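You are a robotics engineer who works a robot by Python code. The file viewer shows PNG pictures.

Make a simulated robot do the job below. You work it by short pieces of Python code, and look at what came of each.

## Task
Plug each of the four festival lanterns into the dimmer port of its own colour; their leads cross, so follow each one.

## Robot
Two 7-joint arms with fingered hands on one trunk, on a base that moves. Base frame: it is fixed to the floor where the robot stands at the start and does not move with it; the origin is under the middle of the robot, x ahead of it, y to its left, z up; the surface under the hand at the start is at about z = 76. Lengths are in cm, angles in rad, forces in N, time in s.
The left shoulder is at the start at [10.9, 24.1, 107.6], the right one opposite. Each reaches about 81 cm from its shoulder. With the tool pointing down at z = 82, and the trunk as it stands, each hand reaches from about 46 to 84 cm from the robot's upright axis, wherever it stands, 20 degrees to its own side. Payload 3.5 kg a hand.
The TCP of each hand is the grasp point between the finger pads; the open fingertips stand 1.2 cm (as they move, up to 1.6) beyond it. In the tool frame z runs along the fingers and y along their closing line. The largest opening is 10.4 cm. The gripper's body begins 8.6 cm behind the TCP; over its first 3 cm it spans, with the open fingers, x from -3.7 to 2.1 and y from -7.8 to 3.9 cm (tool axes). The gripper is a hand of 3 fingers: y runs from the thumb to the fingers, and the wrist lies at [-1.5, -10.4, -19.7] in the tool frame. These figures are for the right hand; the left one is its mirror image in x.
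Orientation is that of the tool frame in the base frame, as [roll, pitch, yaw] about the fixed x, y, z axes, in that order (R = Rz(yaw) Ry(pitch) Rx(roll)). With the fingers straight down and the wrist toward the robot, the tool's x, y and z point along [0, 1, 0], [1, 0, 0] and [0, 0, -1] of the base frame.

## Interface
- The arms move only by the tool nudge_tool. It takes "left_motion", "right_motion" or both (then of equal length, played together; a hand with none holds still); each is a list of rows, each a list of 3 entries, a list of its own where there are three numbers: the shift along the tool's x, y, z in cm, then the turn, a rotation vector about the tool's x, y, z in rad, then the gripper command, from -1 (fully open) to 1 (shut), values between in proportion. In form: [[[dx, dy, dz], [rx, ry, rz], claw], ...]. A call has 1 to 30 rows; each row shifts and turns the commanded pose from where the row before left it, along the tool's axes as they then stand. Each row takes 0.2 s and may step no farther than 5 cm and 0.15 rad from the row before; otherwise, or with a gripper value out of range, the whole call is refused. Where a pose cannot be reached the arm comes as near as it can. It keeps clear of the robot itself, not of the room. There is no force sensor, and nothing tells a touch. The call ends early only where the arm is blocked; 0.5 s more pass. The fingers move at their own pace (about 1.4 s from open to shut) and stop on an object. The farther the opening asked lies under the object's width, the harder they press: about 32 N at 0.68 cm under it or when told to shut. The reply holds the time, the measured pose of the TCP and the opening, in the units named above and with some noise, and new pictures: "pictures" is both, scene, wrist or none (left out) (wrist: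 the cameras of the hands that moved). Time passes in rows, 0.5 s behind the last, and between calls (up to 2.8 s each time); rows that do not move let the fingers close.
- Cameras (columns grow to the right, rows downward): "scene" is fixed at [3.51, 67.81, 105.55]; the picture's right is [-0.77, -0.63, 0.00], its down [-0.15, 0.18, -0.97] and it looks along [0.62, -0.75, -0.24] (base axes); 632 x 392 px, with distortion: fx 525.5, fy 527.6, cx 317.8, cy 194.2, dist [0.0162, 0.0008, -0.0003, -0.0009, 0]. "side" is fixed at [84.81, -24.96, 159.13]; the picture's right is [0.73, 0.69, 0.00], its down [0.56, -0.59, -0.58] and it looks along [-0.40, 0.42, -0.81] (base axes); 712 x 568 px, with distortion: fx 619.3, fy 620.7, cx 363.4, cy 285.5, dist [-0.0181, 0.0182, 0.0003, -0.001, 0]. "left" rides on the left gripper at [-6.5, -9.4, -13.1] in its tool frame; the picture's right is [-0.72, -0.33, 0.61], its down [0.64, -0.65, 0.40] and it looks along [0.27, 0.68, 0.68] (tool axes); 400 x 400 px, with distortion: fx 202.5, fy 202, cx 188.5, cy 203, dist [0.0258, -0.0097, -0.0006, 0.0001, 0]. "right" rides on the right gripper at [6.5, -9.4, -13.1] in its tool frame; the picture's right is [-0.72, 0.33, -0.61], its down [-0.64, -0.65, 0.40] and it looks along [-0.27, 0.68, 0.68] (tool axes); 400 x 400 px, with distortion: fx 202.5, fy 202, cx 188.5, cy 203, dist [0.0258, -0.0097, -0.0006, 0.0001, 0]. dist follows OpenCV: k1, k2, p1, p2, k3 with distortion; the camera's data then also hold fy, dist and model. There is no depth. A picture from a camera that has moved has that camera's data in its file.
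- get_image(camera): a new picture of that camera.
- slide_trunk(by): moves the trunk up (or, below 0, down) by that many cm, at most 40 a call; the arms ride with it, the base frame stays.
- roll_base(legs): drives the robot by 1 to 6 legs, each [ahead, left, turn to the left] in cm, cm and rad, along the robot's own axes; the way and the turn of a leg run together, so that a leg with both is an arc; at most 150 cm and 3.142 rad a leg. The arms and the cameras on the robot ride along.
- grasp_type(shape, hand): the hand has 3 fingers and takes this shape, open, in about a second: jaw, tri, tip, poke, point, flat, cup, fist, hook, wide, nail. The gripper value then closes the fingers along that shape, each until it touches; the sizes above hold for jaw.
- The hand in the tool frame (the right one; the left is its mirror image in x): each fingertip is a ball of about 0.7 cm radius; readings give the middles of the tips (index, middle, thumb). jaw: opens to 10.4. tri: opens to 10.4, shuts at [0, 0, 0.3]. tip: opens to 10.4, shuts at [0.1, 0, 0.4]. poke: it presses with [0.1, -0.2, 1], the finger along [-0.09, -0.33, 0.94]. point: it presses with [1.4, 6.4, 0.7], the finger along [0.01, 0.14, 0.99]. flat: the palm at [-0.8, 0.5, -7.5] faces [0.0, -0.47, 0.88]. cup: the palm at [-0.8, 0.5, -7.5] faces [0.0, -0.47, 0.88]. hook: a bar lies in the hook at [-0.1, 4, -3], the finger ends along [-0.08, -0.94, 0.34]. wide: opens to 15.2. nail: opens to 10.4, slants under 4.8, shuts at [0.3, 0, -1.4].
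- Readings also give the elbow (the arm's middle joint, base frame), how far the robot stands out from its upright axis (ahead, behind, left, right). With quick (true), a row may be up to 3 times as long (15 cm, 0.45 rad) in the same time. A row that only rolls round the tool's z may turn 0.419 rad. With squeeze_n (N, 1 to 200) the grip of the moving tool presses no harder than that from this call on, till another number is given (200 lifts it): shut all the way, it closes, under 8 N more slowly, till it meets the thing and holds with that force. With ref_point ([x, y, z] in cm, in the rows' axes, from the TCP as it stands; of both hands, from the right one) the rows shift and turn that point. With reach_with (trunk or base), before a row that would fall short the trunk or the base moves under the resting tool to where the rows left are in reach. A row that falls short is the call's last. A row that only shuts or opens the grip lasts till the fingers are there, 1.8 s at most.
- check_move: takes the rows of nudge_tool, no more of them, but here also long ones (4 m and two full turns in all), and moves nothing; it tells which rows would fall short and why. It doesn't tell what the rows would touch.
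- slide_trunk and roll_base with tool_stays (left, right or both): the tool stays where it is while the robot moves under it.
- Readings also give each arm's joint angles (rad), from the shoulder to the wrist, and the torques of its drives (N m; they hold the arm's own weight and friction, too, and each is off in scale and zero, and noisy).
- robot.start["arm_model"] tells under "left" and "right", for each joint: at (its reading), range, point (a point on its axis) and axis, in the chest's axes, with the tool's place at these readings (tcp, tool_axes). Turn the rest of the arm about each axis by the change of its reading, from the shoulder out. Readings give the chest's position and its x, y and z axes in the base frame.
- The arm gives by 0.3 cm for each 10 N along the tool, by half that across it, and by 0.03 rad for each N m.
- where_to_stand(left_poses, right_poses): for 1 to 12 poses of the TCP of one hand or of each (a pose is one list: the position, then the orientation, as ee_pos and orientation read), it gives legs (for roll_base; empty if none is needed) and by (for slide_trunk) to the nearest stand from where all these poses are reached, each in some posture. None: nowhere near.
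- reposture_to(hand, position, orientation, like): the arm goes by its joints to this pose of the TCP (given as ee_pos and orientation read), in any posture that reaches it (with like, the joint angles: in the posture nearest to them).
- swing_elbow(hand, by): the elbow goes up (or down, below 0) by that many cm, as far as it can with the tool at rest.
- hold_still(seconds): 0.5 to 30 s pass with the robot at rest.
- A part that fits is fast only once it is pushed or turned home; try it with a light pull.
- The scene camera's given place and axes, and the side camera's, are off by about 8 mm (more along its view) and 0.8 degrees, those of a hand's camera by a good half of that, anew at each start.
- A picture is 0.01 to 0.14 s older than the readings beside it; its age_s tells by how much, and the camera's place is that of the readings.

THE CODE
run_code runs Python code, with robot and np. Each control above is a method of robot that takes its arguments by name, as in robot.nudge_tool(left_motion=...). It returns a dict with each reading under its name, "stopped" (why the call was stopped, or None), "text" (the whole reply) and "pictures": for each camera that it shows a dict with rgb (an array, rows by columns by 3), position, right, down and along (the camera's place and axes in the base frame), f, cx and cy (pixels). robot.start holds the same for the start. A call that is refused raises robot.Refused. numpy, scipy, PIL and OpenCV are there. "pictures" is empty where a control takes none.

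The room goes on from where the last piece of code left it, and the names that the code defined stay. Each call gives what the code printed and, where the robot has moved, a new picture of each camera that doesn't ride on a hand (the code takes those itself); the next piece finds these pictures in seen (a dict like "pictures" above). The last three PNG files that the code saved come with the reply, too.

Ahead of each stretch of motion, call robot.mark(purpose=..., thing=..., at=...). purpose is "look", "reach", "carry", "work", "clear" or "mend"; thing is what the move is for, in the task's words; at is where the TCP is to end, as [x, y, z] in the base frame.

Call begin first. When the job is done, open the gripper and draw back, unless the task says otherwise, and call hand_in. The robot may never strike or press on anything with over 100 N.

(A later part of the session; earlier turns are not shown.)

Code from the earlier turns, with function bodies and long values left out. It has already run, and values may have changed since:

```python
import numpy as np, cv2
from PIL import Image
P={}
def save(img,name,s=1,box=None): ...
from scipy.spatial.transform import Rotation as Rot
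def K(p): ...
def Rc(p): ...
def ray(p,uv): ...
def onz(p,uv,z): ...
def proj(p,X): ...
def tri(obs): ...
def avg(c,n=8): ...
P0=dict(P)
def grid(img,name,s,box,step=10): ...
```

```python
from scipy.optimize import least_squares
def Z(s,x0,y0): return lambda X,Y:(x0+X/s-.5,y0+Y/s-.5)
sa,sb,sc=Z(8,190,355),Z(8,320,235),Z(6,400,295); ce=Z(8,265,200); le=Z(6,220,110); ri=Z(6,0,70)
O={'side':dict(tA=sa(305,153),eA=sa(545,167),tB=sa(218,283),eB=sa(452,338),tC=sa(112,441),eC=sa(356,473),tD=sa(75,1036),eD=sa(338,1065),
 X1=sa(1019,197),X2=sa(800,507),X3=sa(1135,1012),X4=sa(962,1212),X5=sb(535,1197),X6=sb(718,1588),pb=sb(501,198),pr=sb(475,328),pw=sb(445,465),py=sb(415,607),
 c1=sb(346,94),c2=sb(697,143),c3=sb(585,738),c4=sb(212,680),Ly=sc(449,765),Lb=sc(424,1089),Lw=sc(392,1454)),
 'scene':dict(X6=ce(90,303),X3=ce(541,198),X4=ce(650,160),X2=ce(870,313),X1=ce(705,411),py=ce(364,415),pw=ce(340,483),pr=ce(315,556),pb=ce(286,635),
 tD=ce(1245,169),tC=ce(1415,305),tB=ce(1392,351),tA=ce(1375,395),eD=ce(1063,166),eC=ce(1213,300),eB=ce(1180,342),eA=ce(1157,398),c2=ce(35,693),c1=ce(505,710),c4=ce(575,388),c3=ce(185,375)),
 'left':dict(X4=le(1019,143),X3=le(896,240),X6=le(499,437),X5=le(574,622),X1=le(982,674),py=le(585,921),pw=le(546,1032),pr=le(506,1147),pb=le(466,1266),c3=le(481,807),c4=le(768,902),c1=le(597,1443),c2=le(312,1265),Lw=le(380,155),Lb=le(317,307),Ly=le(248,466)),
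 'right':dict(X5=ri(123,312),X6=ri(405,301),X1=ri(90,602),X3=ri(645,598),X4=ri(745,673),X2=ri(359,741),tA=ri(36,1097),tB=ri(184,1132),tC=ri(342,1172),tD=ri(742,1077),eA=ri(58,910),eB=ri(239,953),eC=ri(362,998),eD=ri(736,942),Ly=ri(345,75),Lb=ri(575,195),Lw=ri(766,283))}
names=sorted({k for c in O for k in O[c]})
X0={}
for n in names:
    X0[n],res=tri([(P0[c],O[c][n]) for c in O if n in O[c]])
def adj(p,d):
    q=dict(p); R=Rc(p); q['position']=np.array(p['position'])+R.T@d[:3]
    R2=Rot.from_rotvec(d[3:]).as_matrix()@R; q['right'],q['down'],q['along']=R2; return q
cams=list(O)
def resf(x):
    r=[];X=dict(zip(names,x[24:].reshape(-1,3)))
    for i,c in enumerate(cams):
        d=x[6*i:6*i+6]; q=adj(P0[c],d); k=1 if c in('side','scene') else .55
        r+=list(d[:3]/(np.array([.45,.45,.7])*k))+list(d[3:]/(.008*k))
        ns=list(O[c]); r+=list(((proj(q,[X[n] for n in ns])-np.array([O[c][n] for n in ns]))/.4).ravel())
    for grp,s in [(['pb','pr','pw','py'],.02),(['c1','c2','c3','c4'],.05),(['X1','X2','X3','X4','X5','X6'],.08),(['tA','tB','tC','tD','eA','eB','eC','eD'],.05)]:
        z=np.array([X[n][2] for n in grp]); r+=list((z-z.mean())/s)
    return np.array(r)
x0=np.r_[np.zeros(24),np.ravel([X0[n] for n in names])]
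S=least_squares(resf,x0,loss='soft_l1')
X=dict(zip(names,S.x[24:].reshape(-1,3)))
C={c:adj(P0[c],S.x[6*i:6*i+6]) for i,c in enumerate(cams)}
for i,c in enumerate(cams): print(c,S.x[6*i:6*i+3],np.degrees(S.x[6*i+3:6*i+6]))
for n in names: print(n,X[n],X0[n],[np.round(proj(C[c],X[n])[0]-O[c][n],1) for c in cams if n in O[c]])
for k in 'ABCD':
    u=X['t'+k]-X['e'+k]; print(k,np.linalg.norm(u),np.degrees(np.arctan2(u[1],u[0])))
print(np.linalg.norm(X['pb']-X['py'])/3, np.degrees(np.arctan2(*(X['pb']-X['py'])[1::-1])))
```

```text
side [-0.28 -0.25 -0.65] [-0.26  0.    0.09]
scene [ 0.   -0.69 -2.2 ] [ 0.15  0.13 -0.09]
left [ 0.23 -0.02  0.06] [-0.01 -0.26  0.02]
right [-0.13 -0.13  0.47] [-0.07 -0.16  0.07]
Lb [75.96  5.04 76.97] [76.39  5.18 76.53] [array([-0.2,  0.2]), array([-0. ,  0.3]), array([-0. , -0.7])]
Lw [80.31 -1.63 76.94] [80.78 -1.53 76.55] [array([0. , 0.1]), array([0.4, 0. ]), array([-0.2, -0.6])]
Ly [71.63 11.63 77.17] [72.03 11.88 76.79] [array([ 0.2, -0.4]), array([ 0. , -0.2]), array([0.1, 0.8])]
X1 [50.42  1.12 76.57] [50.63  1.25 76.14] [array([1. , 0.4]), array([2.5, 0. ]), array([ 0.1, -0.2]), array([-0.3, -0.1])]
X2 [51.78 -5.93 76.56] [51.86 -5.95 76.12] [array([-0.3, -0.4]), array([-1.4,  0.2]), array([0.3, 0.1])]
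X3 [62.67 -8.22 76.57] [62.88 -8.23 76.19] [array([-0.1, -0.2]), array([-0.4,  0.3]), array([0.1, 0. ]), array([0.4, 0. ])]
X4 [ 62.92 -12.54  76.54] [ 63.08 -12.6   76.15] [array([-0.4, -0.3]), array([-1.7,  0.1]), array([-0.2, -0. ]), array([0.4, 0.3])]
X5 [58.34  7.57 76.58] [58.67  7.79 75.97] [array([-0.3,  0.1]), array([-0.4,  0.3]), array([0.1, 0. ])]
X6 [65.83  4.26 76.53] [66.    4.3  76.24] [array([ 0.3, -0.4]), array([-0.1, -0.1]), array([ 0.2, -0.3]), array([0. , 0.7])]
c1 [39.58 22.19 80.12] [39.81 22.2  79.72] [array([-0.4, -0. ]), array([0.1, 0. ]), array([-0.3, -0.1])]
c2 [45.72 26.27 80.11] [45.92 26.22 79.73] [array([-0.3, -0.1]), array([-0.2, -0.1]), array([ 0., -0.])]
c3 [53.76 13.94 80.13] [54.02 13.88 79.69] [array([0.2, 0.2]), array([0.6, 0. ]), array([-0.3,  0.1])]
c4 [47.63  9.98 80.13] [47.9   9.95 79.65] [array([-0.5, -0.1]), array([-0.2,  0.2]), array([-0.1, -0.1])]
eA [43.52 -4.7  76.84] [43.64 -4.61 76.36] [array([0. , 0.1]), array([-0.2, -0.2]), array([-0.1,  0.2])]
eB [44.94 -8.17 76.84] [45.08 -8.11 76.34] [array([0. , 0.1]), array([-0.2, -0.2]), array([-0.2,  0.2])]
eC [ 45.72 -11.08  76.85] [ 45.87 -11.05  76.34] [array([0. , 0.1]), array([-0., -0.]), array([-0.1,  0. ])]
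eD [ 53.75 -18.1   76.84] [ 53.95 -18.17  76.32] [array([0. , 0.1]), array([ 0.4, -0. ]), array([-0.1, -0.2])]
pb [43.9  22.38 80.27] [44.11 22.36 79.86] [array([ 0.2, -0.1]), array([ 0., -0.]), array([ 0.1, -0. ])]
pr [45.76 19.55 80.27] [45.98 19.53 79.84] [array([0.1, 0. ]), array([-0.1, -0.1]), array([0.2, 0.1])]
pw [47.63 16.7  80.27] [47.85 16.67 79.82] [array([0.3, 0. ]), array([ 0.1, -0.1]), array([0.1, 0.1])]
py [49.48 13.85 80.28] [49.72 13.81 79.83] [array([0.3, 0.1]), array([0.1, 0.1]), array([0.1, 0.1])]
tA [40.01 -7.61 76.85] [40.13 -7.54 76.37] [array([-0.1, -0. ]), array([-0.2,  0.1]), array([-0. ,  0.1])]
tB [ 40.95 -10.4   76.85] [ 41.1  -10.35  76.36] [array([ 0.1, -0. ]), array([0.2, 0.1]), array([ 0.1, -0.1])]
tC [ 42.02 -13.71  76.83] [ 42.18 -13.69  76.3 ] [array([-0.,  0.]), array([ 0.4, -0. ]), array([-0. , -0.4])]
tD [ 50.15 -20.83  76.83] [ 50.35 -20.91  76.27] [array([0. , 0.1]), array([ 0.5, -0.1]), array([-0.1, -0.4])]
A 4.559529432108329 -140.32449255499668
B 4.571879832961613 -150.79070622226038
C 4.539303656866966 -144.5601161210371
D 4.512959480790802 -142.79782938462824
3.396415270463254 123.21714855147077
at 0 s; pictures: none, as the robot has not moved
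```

```python
AM=robot.start['arm_model']; st=robot.start
def chest(r): return np.array(r['chest position'],float),np.array(r['chest axes'],float).T
def fk(hand,q,ch,full=False):
    m=AM[hand]; R=np.eye(3); t=np.zeros(3); pts=[];axs=[]
    for i in range(7):
        a=np.array(m['axis'][i],float);a/=np.linalg.norm(a);p=np.array(m['point'][i],float)
        pts.append(ch[0]+ch[1]@(R@p+t)); axs.append(ch[1]@R@a)
        Ri=Rot.from_rotvec(a*(q[i]-m['at'][i])).as_matrix()
        t=R@(p-Ri@p)+t; R=R@Ri
    p=ch[0]+ch[1]@(R@np.array(m['tcp'])+t); Rt=ch[1]@R@np.array(m['tool_axes']).T
    return (p,Rt,np.array(pts),np.array(axs)) if full else (p,Rt)
def ik(hand,p,R,q0,ch,it=60,mar=.08):
    rg=np.array(AM[hand]['range']); q=np.array(q0,float); mid=rg.mean(1); w=(rg[:,1]-rg[:,0])/2
    for k in range(it):
        pp,RR,pts,axs=fk(hand,q,ch,True)
        e=np.r_[(p-pp)/20,Rot.from_matrix(R@RR.T).as_rotvec()]
        J=np.vstack([np.cross(axs,pp-pts).T/20,axs.T])
        Ji=J.T@np.linalg.inv(J@J.T+1e-3*np.eye(6))
        g=-((q-mid)/w)**5*.3*(k<it-12)
        dq=Ji@e+(np.eye(7)-Ji@J)@g
        dq*=min(1,.4/(np.abs(dq).max()+1e-9))
        q=np.clip(q+dq,rg[:,0]+mar,rg[:,1]-mar)
    pp,RR,pts,axs=fk(hand,q,ch,True)
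    err=np.linalg.norm(p-pp)+20*np.linalg.norm(Rot.from_matrix(R@RR.T).as_rotvec())
    return q,err,np.min(np.minimum(q-rg[:,0],rg[:,1]-q)),pts
ch0=chest(st)
print(fk('left',st['left_joint angles'],ch0,True)[:3])
UP=np.array([0,0,1.])
def hv(deg): return np.array([np.cos(np.radians(deg)),np.sin(np.radians(deg)),0])
def Rpick(udeg,a,s):
    # s=+1: tip toward tool +x ; -1: toward tool -x
    u=hv(udeg);a=np.radians(a)
    z=-UP*np.cos(a)+u*np.sin(a); x=s*(u*np.cos(a)+UP*np.sin(a)); return np.array([x,np.cross(z,x),z]).T
def Rins(hdeg,a,s):
    h=hv(hdeg);a=np.radians(a)
    z=h*np.cos(a)-UP*np.sin(a); x=s*(-UP*np.cos(a)-h*np.sin(a)); return np.array([x,np.cross(z,x),z]).T
U={k:np.degrees(np.arctan2(*(X['t'+k]-X['e'+k])[1::-1])) for k in 'ABCD'}
G={k:X['t'+k]*.45+X['e'+k]*.55 for k in 'ABCD'}
for uv in [(128,516),(309,38),(520,567),(597,560),(583,20)]: print('edge',onz(C['side'],uv,76.2))
import time;t0=time.time()
for hand in ['left','right']:
  for s in [1,-1]:
    print(hand,'s',s,'camera', 'down' if (s==1)==(hand=='right') else 'up')
    for a in [30,45]:
      out=[]
      for k in 'AD':
        q,e,m,pts=ik(hand,G[k],Rpick(U[k],a,s),st[hand+'_joint angles'],ch0); out.append(f'{k}:e{e:.1f} m{m:.2f}')
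      for h in [-60,-30,0,30,60,90,120]:
        q,e,m,pts=ik(hand,X['pw']+[0,0,2],Rins(h,a,s),st[hand+'_joint angles'],ch0); out.append(f'{h}:e{e:.1f} m{m:.2f}')
      print(a,' | '.join(out))
print(time.time()-t0)
```

```text
(array([ 48.8 ,  20.35, 109.62]), array([[-0.,  1., -0.],
       [ 1.,  0., -0.],
       [-0., -0., -1.]]), array([[ 10.94,  17.28, 107.74],
       [ 10.94,  23.98, 107.74],
       [ 17.44,  30.24, 108.38],
       [ 33.93,  43.27, 111.88],
       [ 37.01,  37.13, 118.23],
       [ 38.36,  21.86, 129.35],
       [ 41.67,  21.87, 124.95]]))
edge [ 46.5  -29.83  76.2 ]
edge [-15.08  61.58  76.2 ]
edge [87.56  0.5  76.2 ]
edge [94.19  7.89 76.2 ]
edge [ 27.42 112.74  76.2 ]
left s 1 camera up
30 A:e2.3 m0.08 | D:e25.1 m0.08 | -60:e0.5 m0.08 | -30:e2.9 m0.08 | 0:e0.0 m0.27 | 30:e0.6 m0.08 | 60:e18.5 m0.08 | 90:e10.6 m0.08 | 120:e15.0 m0.08
45 A:e10.6 m0.08 | D:e23.8 m0.08 | -60:e4.7 m0.08 | -30:e3.6 m0.08 | 0:e0.0 m0.16 | 30:e6.5 m0.08 | 60:e23.4 m0.08 | 90:e1.9 m0.08 | 120:e7.2 m0.08
left s -1 camera down
30 A:e0.0 m0.64 | D:e0.0 m0.29 | -60:e0.0 m0.46 | -30:e0.0 m0.37 | 0:e1.4 m0.08 | 30:e5.2 m0.08 | 60:e0.4 m0.08 | 90:e0.0 m0.13 | 120:e0.0 m0.08
45 A:e0.0 m0.78 | D:e0.0 m0.22 | -60:e0.0 m0.52 | -30:e0.0 m0.40 | 0:e0.0 m0.10 | 30:e5.4 m0.08 | 60:e0.0 m0.13 | 90:e0.0 m0.22 | 120:e0.0 m0.17
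right s 1 camera down
30 A:e0.0 m0.32 | D:e4.5 m0.08 | -60:e23.5 m0.08 | -30:e1.2 m0.08 | 0:e0.0 m0.40 | 30:e0.0 m0.64 | 60:e0.0 m0.60 | 90:e8.9 m0.08 | 120:e11.4 m0.08
45 A:e0.0 m0.08 | D:e8.6 m0.08 | -60:e17.4 m0.08 | -30:e0.0 m0.13 | 0:e0.0 m0.41 | 30:e0.0 m0.58 | 60:e0.0 m0.50 | 90:e13.4 m0.08 | 120:e14.2 m0.08
right s -1 camera up
30 A:e0.0 m0.18 | D:e0.0 m0.20 | -60:e49.3 m0.08 | -30:e44.1 m0.08 | 0:e27.2 m0.08 | 30:e7.1 m0.08 | 60:e0.0 m0.25 | 90:e0.0 m0.52 | 120:e0.0 m0.63
45 A:e0.2 m0.08 | D:e0.0 m0.08 | -60:e46.2 m0.08 | -30:e43.0 m0.08 | 0:e29.5 m0.08 | 30:e11.4 m0.08 | 60:e0.0 m0.18 | 90:e0.0 m0.49 | 120:e0.0 m0.60
5.112569570541382
at 0 s; pictures: none, as the robot has not moved
```

```python
robot.mark(purpose='reach',thing="yellow lantern's plug",at=[float(v) for v in G['A']])
r=robot.grasp_type(shape='tip',hand='left'); print(r['text'])
pl=avg('left',3); ps=avg('side',3)
save(pl['rgb'],'a.png',2.5); save(ps['rgb'],'b.png',5,(330,0,510,200))
```

```text
time: 0.9
left_ee_pos: [48.72, 20.43, 109.64]
left_orientation: [3.14, -0.001, 1.571]
left_grip_width: 10.3
left_shape: tip
left_fingertips: [[-0.07, 5.83, 0.2], [0.96, -0.39, -4.3], [0.04, -5.89, 0.16]]
left_joint angles: [1.92, 0.764, -0.86, 2.054, 1.347, -2.011, 1.1]
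left_joint torques: [11.62, -1.26, 4.89, -1.32, -0.4, 0.06, -0.1]
left_elbow: [33.73, 43.52, 111.74]
right_ee_pos: [42.03, -20.24, 101.52]
right_orientation: [-3.141, 0.0, 1.57]
right_grip_width: 10.35
right_shape: jaw
right_fingertips: [[0.55, 5.79, 0.31], [-1.02, 5.99, 0.41], [0.1, -5.85, 0.22]]
right_joint angles: [1.712, 0.876, -0.794, 2.457, 1.379, -2.011, 1.354]
right_joint torques: [9.86, 0.42, 4.01, -1.43, -0.5, 0.14, 0.05]
right_elbow: [31.71, -45.84, 107.49]
trunk travel left (down, up): [-17.5, 57.9]
robot x, y, heading: [0.31, -0.25, -0.004]
stands out: [55.5, 24.0, 50.8, 53.3]
chest position: [9.0, -0.07, 108.24]
chest axes: [[0.9685, 0.0, -0.2489], [0.0, 1.0, 0.0], [0.2489, 0.0, 0.9685]]
at 1 s; pictures: scene, side, a.png, b.png
```

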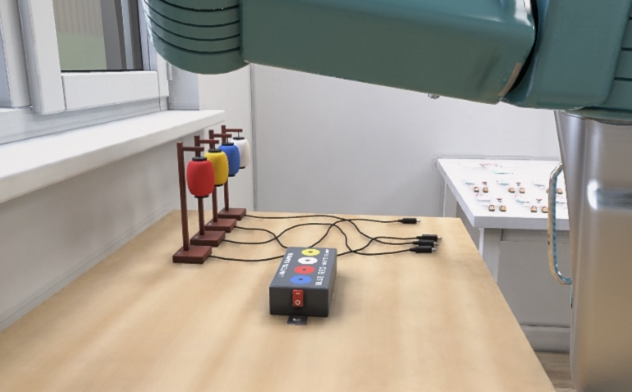

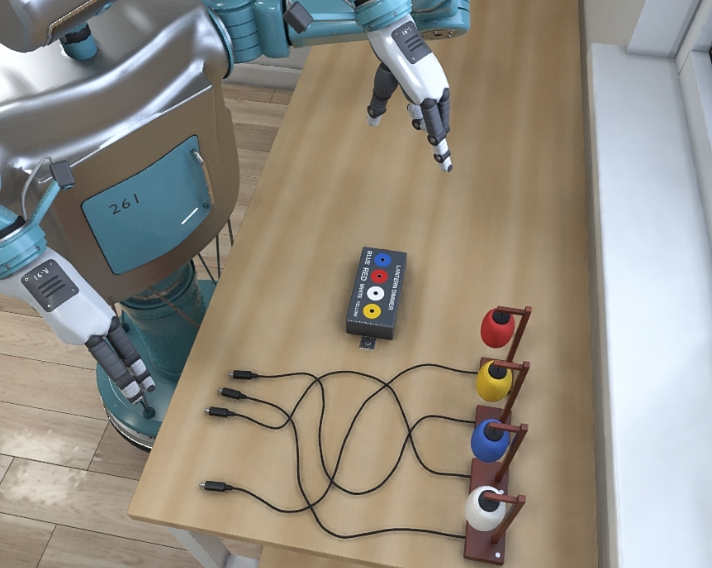

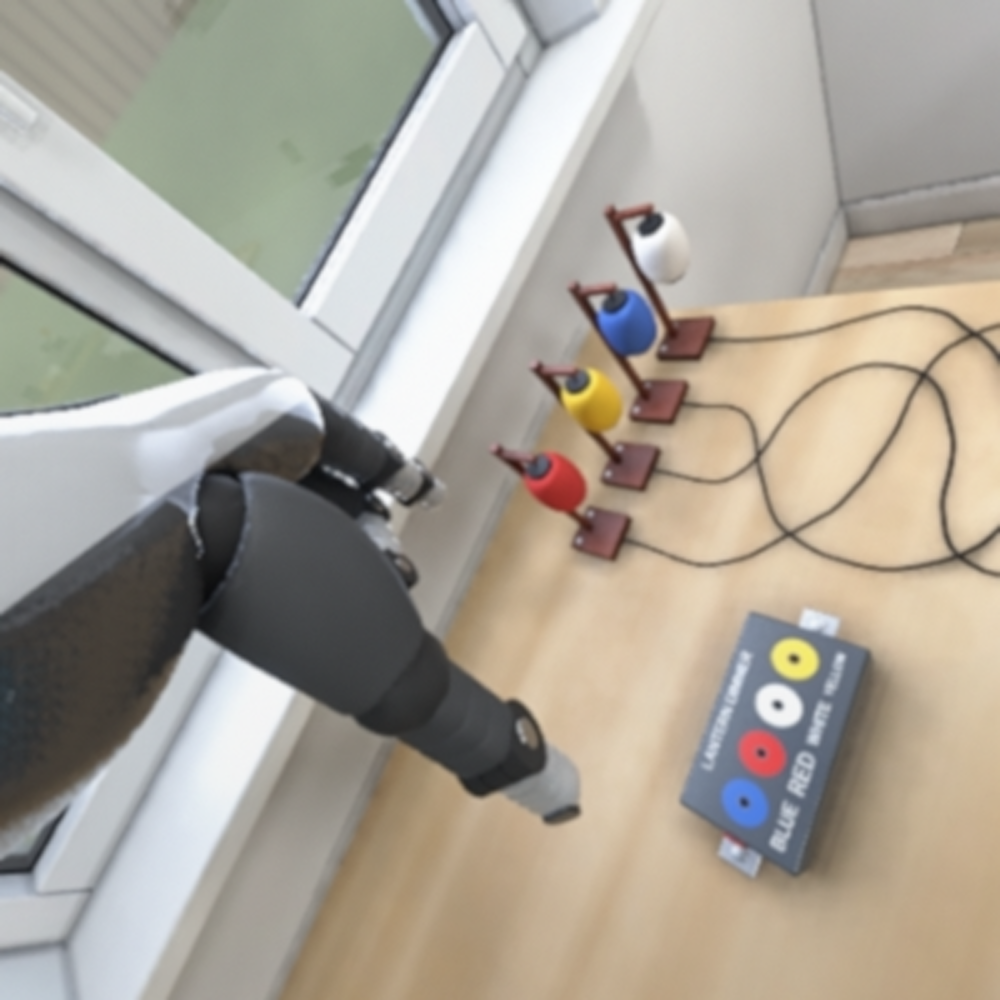

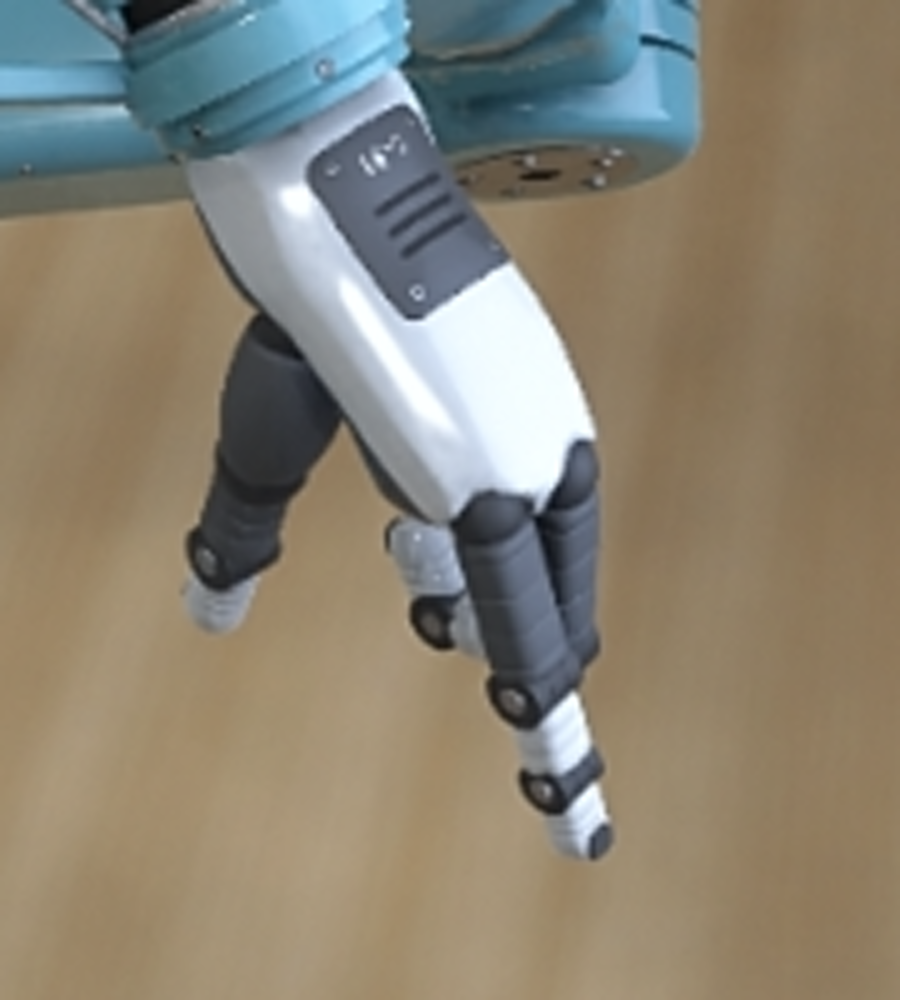

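```python
from scipy.spatial.transform import Slerp
def pose(r,h='left'): return np.array(r[h+'_ee_pos'],float),Rot.from_euler('xyz',r[h+'_orientation']).as_matrix()
def claw(w): return float(np.clip(1-2*w/10.4,-1,1))
cmd=dict(p=pose(r)[0],R=pose(r)[1],g=-1.0); last=r
def plan(wps,c=None,vs=4.0,ws=.13):
    c=dict(c or cmd); p,R,g=c['p'].copy(),c['R'].copy(),c['g']; rows=[];poses=[]
    for wp in wps:
        p1=np.array(wp.get('p',p),float);R1=wp.get('R',R);g1=wp.get('g',g)
        rv=Rot.from_matrix(R.T@R1).as_rotvec()
        n=max(wp.get('n',1),int(np.ceil(np.linalg.norm(p1-p)/wp.get('v',vs)-1e-6)),int(np.ceil(np.linalg.norm(rv)/ws-1e-6)))
        p0,g0=p.copy(),g
        for i in range(1,n+1):
            pn=p0+(p1-p0)*i/n; gi=g1 if wp.get('gnow') else g0+(g1-g0)*i/n
            rows.append([[float(v) for v in R.T@(pn-p)],[float(v) for v in rv/n],float(gi)])
            p=pn;R=R@Rot.from_rotvec(rv/n).as_matrix();poses.append((p.copy(),R.copy()))
        g=g1
    return rows,poses,dict(p=p,R=R,g=g)
def brief(r):
    p,R=pose(r)
    print('t',r['time'],'stopped',r['stopped'],'p',p,'dp',p-cmd['p'],'drot',np.degrees(Rot.from_matrix(R@cmd['R'].T).as_rotvec()),'w',r['left_grip_width'])
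    print('  tips',r['left_fingertips'],'q',r['left_joint angles'],'\n  tau',r['left_joint torques'],'chest',r['chest position'],'elbow',r['left_elbow'])
def go(wps,**kw):
    global cmd,last
    rows,poses,c=plan(wps)
    r=robot.nudge_tool(left_motion=rows,**kw); cmd=c; last=r; brief(r)
    if r['stopped']: print(r['text'])
    return r
def simq(poses,q=None,ch=None,every=1):
    q=np.array(last['left_joint angles'] if q is None else q); ch=ch or chest(last)
    for i,(p,R) in enumerate(poses):
        q,e,m,pts=ik('left',p,R,q,ch,it=20,mar=0.01)
        if i%every==0 or i==len(poses)-1: print(i,p,q,'e%.2f m%.2f'%(e,m),'elb',pts[3].round(0),'wr',pts[5].round(0))
TILT=40
RA=Rpick(U['A'],TILT,-1)
pre=G['A']+[0,0,5]
wps=[dict(p=pre,R=RA,g=claw(2.4))]
rows,poses,c=plan(wps); simq(poses)
print(robot.check_move(left_motion=rows)['text'])
Ri=Rins(-40,TILT,-1)
wps2=wps+[dict(p=G['A']+[0,0,.3]),dict(p=G['A']+[0,0,5]),dict(p=X['py']+[0,0,6],R=Ri),dict(p=X['py']+[0,0,1.5])]
rows2,poses2,c2=plan(wps2); print(len(rows2)); simq(poses2,every=2)
```

```text
0 [ 48.04  17.79 106.86] [ 2.11  0.88 -1.19  2.12  1.49 -1.69  1.16] e0.00 m0.32 elb [ 31.  46. 115.] wr [ 38.  21. 127.]
1 [ 47.36  15.14 104.08] [ 2.11  0.9  -1.29  2.17  1.52 -1.52  1.17] e0.00 m0.35 elb [ 31.  46. 114.] wr [ 39.  21. 124.]
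2 [ 46.69  12.5  101.3 ] [ 2.04  0.9  -1.32  2.2   1.5  -1.4   1.17] e0.00 m0.31 elb [ 31.  46. 113.] wr [ 39.  20. 121.]
3 [46.01  9.85 98.52] [ 1.94  0.88 -1.33  2.22  1.46 -1.29  1.15] e0.00 m0.29 elb [ 32.  45. 111.] wr [ 40.  19. 118.]
4 [45.33  7.21 95.74] [ 1.84  0.85 -1.33  2.22  1.42 -1.19  1.11] e0.00 m0.29 elb [ 33.  45. 109.] wr [ 41.  18. 115.]
5 [44.65  4.56 92.96] [ 1.72  0.8  -1.33  2.2   1.38 -1.09  1.06] e0.00 m0.31 elb [ 34.  44. 106.] wr [ 42.  17. 111.]
6 [43.98  1.92 90.18] [ 1.61  0.75 -1.33  2.15  1.36 -1.01  0.97] e0.00 m0.36 elb [ 35.  42. 103.] wr [ 43.  16. 107.]
7 [43.3  -0.72 87.4 ] [ 1.5   0.68 -1.33  2.09  1.36 -0.93  0.85] e0.00 m0.43 elb [ 35.  41. 100.] wr [ 44.  15. 104.]
8 [42.62 -3.37 84.62] [ 1.39  0.61 -1.32  1.99  1.4  -0.86  0.7 ] e0.00 m0.52 elb [35. 39. 97.] wr [ 45.  13. 100.]
9 [41.94 -6.01 81.84] [ 1.28  0.52 -1.31  1.87  1.47 -0.83  0.5 ] e0.00 m0.65 elb [35. 37. 94.] wr [46. 11. 96.]
every row is in reach
left fingertips at the last pose, as now bent (base frame): [[45.4, -10.7, 81.5], [44.3, -3.5, 84.3], [38.1, -1.6, 81.5]]
32
0 [ 48.04  17.79 106.86] [ 2.11  0.88 -1.19  2.12  1.49 -1.69  1.16] e0.00 m0.32 elb [ 31.  46. 115.] wr [ 38.  21. 127.]
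2 [ 46.69  12.5  101.3 ] [ 2.04  0.9  -1.32  2.2   1.5  -1.4   1.17] e0.00 m0.31 elb [ 31.  46. 113.] wr [ 39.  20. 121.]
4 [45.33  7.21 95.74] [ 1.84  0.85 -1.33  2.22  1.42 -1.19  1.11] e0.00 m0.29 elb [ 33.  45. 109.] wr [ 41.  18. 115.]
6 [43.98  1.92 90.18] [ 1.61  0.75 -1.33  2.15  1.36 -1.01  0.97] e0.00 m0.36 elb [ 35.  42. 103.] wr [ 43.  16. 107.]
8 [42.62 -3.37 84.62] [ 1.39  0.61 -1.32  1.99  1.4  -0.86  0.7 ] e0.00 m0.52 elb [35. 39. 97.] wr [ 45.  13. 100.]
10 [41.94 -6.01 79.49] [ 1.21  0.51 -1.29  1.83  1.44 -0.82  0.45] e0.00 m0.68 elb [34. 36. 92.] wr [46. 11. 94.]
12 [41.94 -6.01 79.49] [ 1.16  0.49 -1.23  1.83  1.41 -0.87  0.44] e0.00 m0.68 elb [34. 36. 91.] wr [46. 11. 94.]
14 [42.41 -4.77 82.12] [ 1.19  0.52 -1.17  1.89  1.43 -0.93  0.36] e0.00 m0.63 elb [34. 37. 92.] wr [46. 12. 97.]
16 [43.36 -2.29 82.67] [ 1.19  0.58 -1.13  1.93  1.45 -0.95  0.11] e0.00 m0.58 elb [33. 38. 93.] wr [46. 14. 98.]
18 [44.3   0.2  83.23] [ 1.18  0.64 -1.08  1.97  1.48 -0.95 -0.16] e0.00 m0.54 elb [32. 40. 93.] wr [46. 16. 99.]
20 [45.24  2.68 83.78] [ 1.16  0.71 -1.03  2.01  1.53 -0.96 -0.44] e0.00 m0.51 elb [31. 42. 94.] wr [ 46.  18. 100.]
22 [46.18  5.16 84.34] [ 1.13  0.78 -0.98  2.03  1.58 -0.96 -0.74] e0.00 m0.48 elb [30. 43. 94.] wr [ 45.  21. 100.]
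24 [47.13  7.64 84.89] [ 1.07  0.84 -0.9   2.05  1.65 -0.97 -1.06] e0.00 m0.46 elb [28. 45. 94.] wr [ 45.  24. 100.]
26 [48.07 10.13 85.45] [ 1.    0.89 -0.8   2.05  1.73 -1.   -1.39] e0.00 m0.46 elb [26. 46. 94.] wr [ 45.  26. 100.]
28 [49.01 12.61 86.  ] [ 0.9   0.93 -0.67  2.03  1.8  -1.05 -1.74] e0.00 m0.48 elb [25. 47. 94.] wr [ 45.  29. 100.]
30 [49.48 13.85 84.03] [ 0.77  0.9  -0.56  1.99  1.79 -1.1  -1.95] e0.00 m0.53 elb [23. 47. 92.] wr [45. 31. 98.]
31 [49.48 13.85 81.78] [ 0.71  0.86 -0.54  1.96  1.76 -1.11 -2.01] e0.00 m0.56 elb [22. 46. 90.] wr [45. 31. 96.]
at 1 s; pictures: scene, side
```

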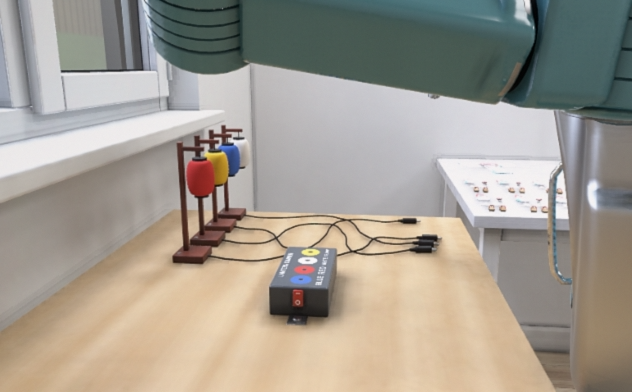

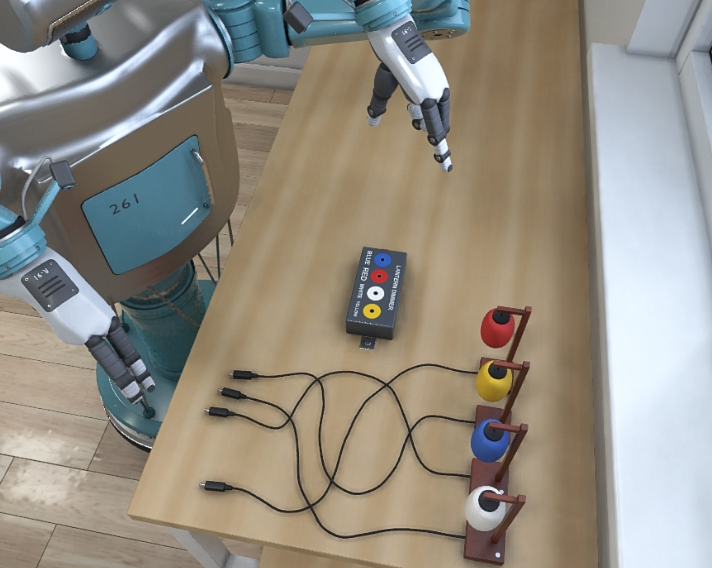

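```python
SH=[dict(r=st,left=P0['left'])]
def shot(cs=('left','side','scene','right'),n=4):
    d={c:avg(c,n) for c in cs}; d['r']=robot.get_image(camera='left'); SH.append(d); return d
robot.mark(purpose='reach',thing="yellow lantern's plug",at=[float(v) for v in G['A']])
r=go([dict(p=poses[5][0],R=poses[5][1],g=claw(2.4),gnow=True)])
s1=shot(); print(s1['r'].keys())
r=go([dict(p=pre,R=RA)])
s2=shot()
save(s1['left']['rgb'],'a.png',3); save(s2['left']['rgb'],'b.png',3); grid(s2['side']['rgb'],'c.png',6,(180,260,380,450))
```

```text
t 2.6 stopped None p [44.48  4.59 92.86] dp [-0.17  0.03 -0.1 ] drot [-0.04 -0.12 -0.03] w 2.38
  tips [[-0.25, 1.09, 0.2], [0.9, -0.39, -4.72], [-0.12, -1.39, 0.07]] q [1.517, 0.747, -1.093, 2.204, 1.326, -1.258, 1.019] 
  tau [11.42, 0.75, 5.65, 0.91, -0.14, 0.46, -0.08] chest [9.0, -0.06, 108.21] elbow [34.06, 42.72, 101.74]
dict_keys(['stopped', 'text', 'taken', 'pictures'])
t 4.0 stopped None p [41.88 -5.86 81.68] dp [-0.06  0.15 -0.16] drot [-0.23  0.03 -0.12] w 2.54
  tips [[0.0, 1.76, 0.39], [0.85, -0.4, -4.73], [0.03, -1.93, 0.27]] q [1.201, 0.497, -1.204, 1.868, 1.431, -0.904, 0.483] 
  tau [11.53, -0.15, 5.78, 2.99, 0.32, 0.54, -0.07] chest [9.0, -0.05, 108.21] elbow [34.15, 36.0, 92.36]
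at 4 s; pictures: scene, side, a.png, b.png, c.png
```

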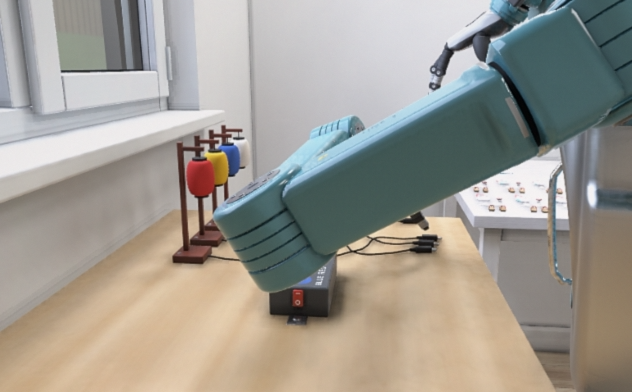

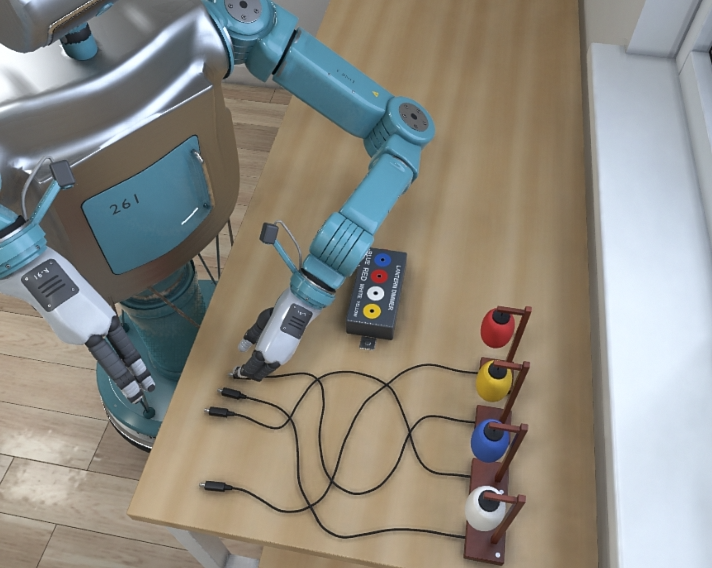

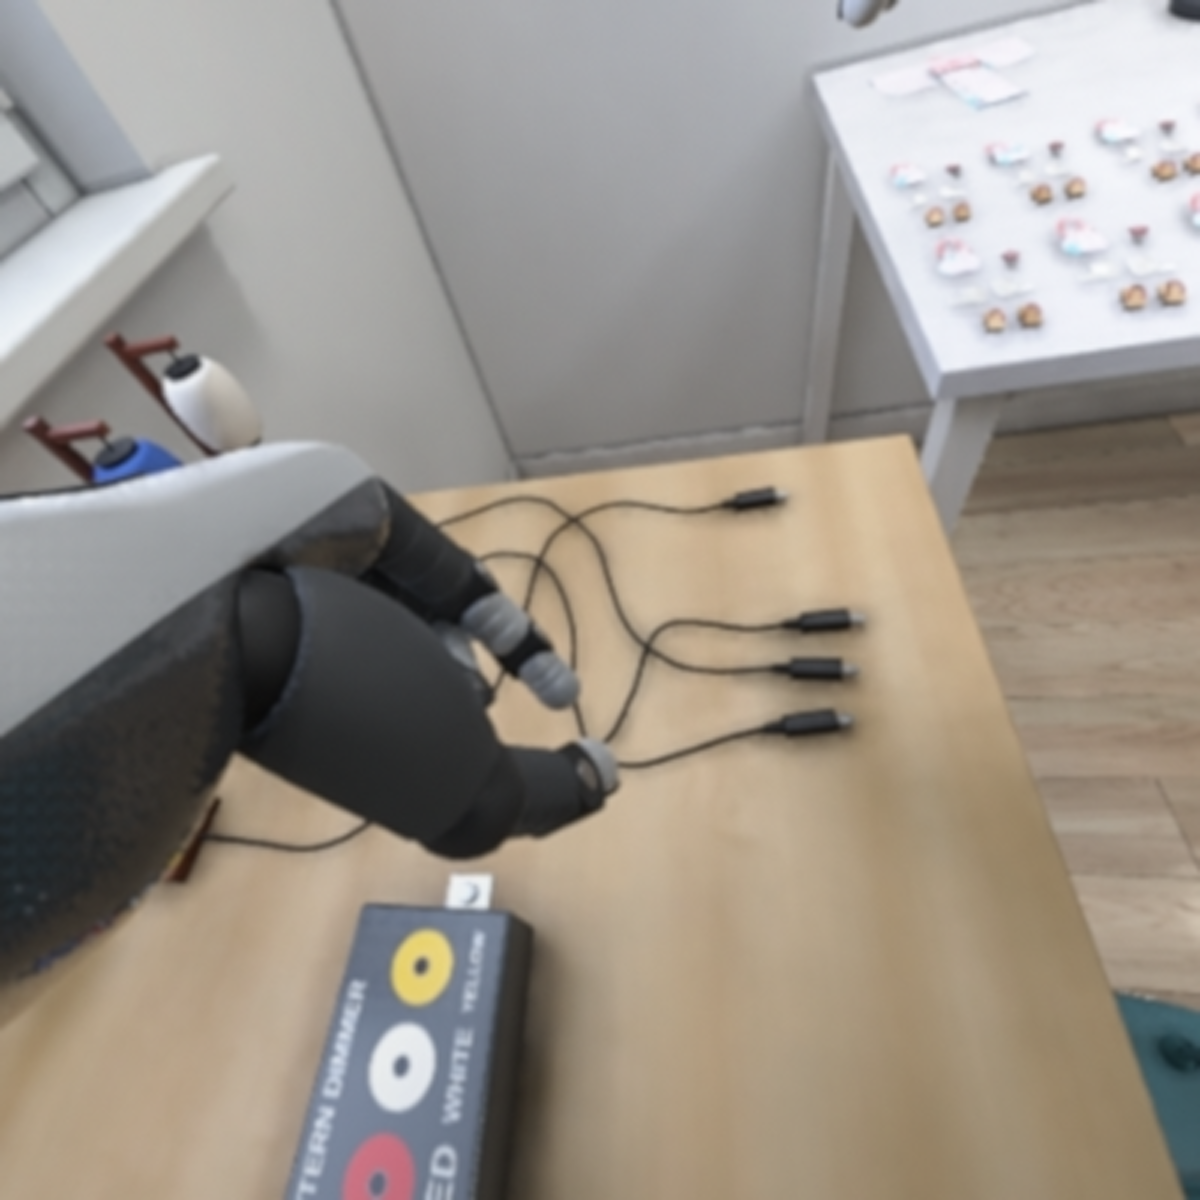

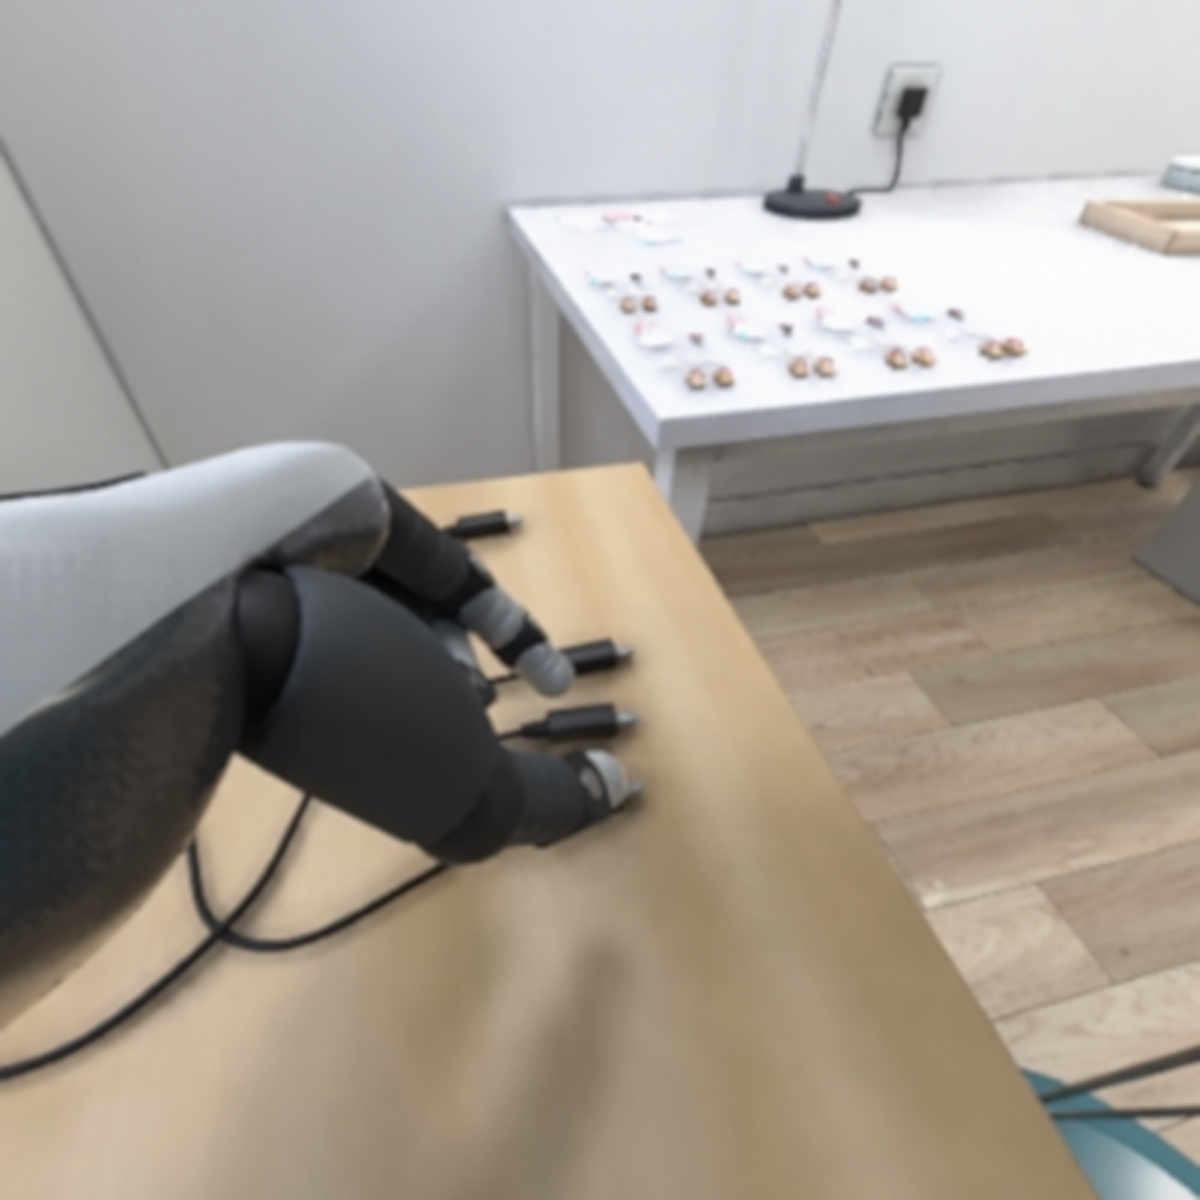

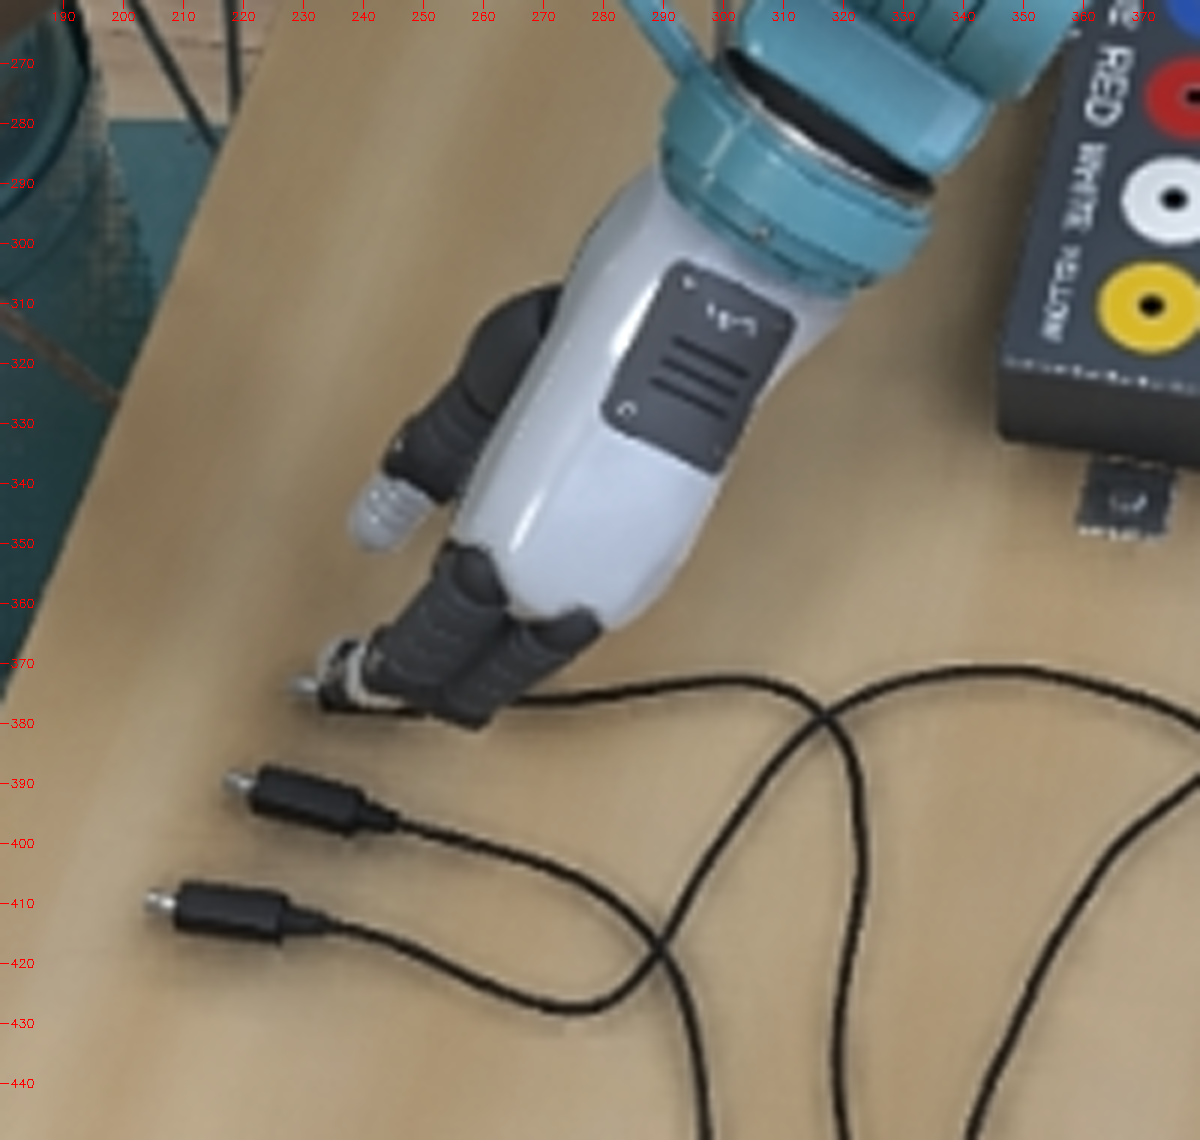

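```python
grid(s1['left']['rgb'],'a.png',8,(160,135,320,275))
grid(s2['left']['rgb'],'b.png',10,(130,145,240,295))
a=grid(s1['left']['rgb'],None,8,(95,285,190,400)); b=grid(s2['scene']['rgb'],None,10,(380,185,460,277))
Image.fromarray(np.hstack([a,b])).save('c.png')
for s in (s1,s2): print({k:v for k,v in s['left'].items() if k in('position','right','down','along')}, s['right']['position'])
print(s2['r']['text'],s2['r']['taken'])
```

```text
{'position': array([ 37.14,   8.33, 108.05]), 'right': array([-0.76, -0.61, -0.24]), 'down': array([-0.39,  0.72, -0.58]), 'along': array([ 0.53, -0.35, -0.78])} [ 32.83 -13.75 114.75]
{'position': array([38.6 ,  3.61, 95.86]), 'right': array([-0.94, -0.35, -0.01]), 'down': array([-0.24,  0.65, -0.72]), 'along': array([ 0.26, -0.68, -0.69])} [ 32.83 -13.73 114.75]
taken
at 4 s; pictures: a.png, b.png, c.png
```

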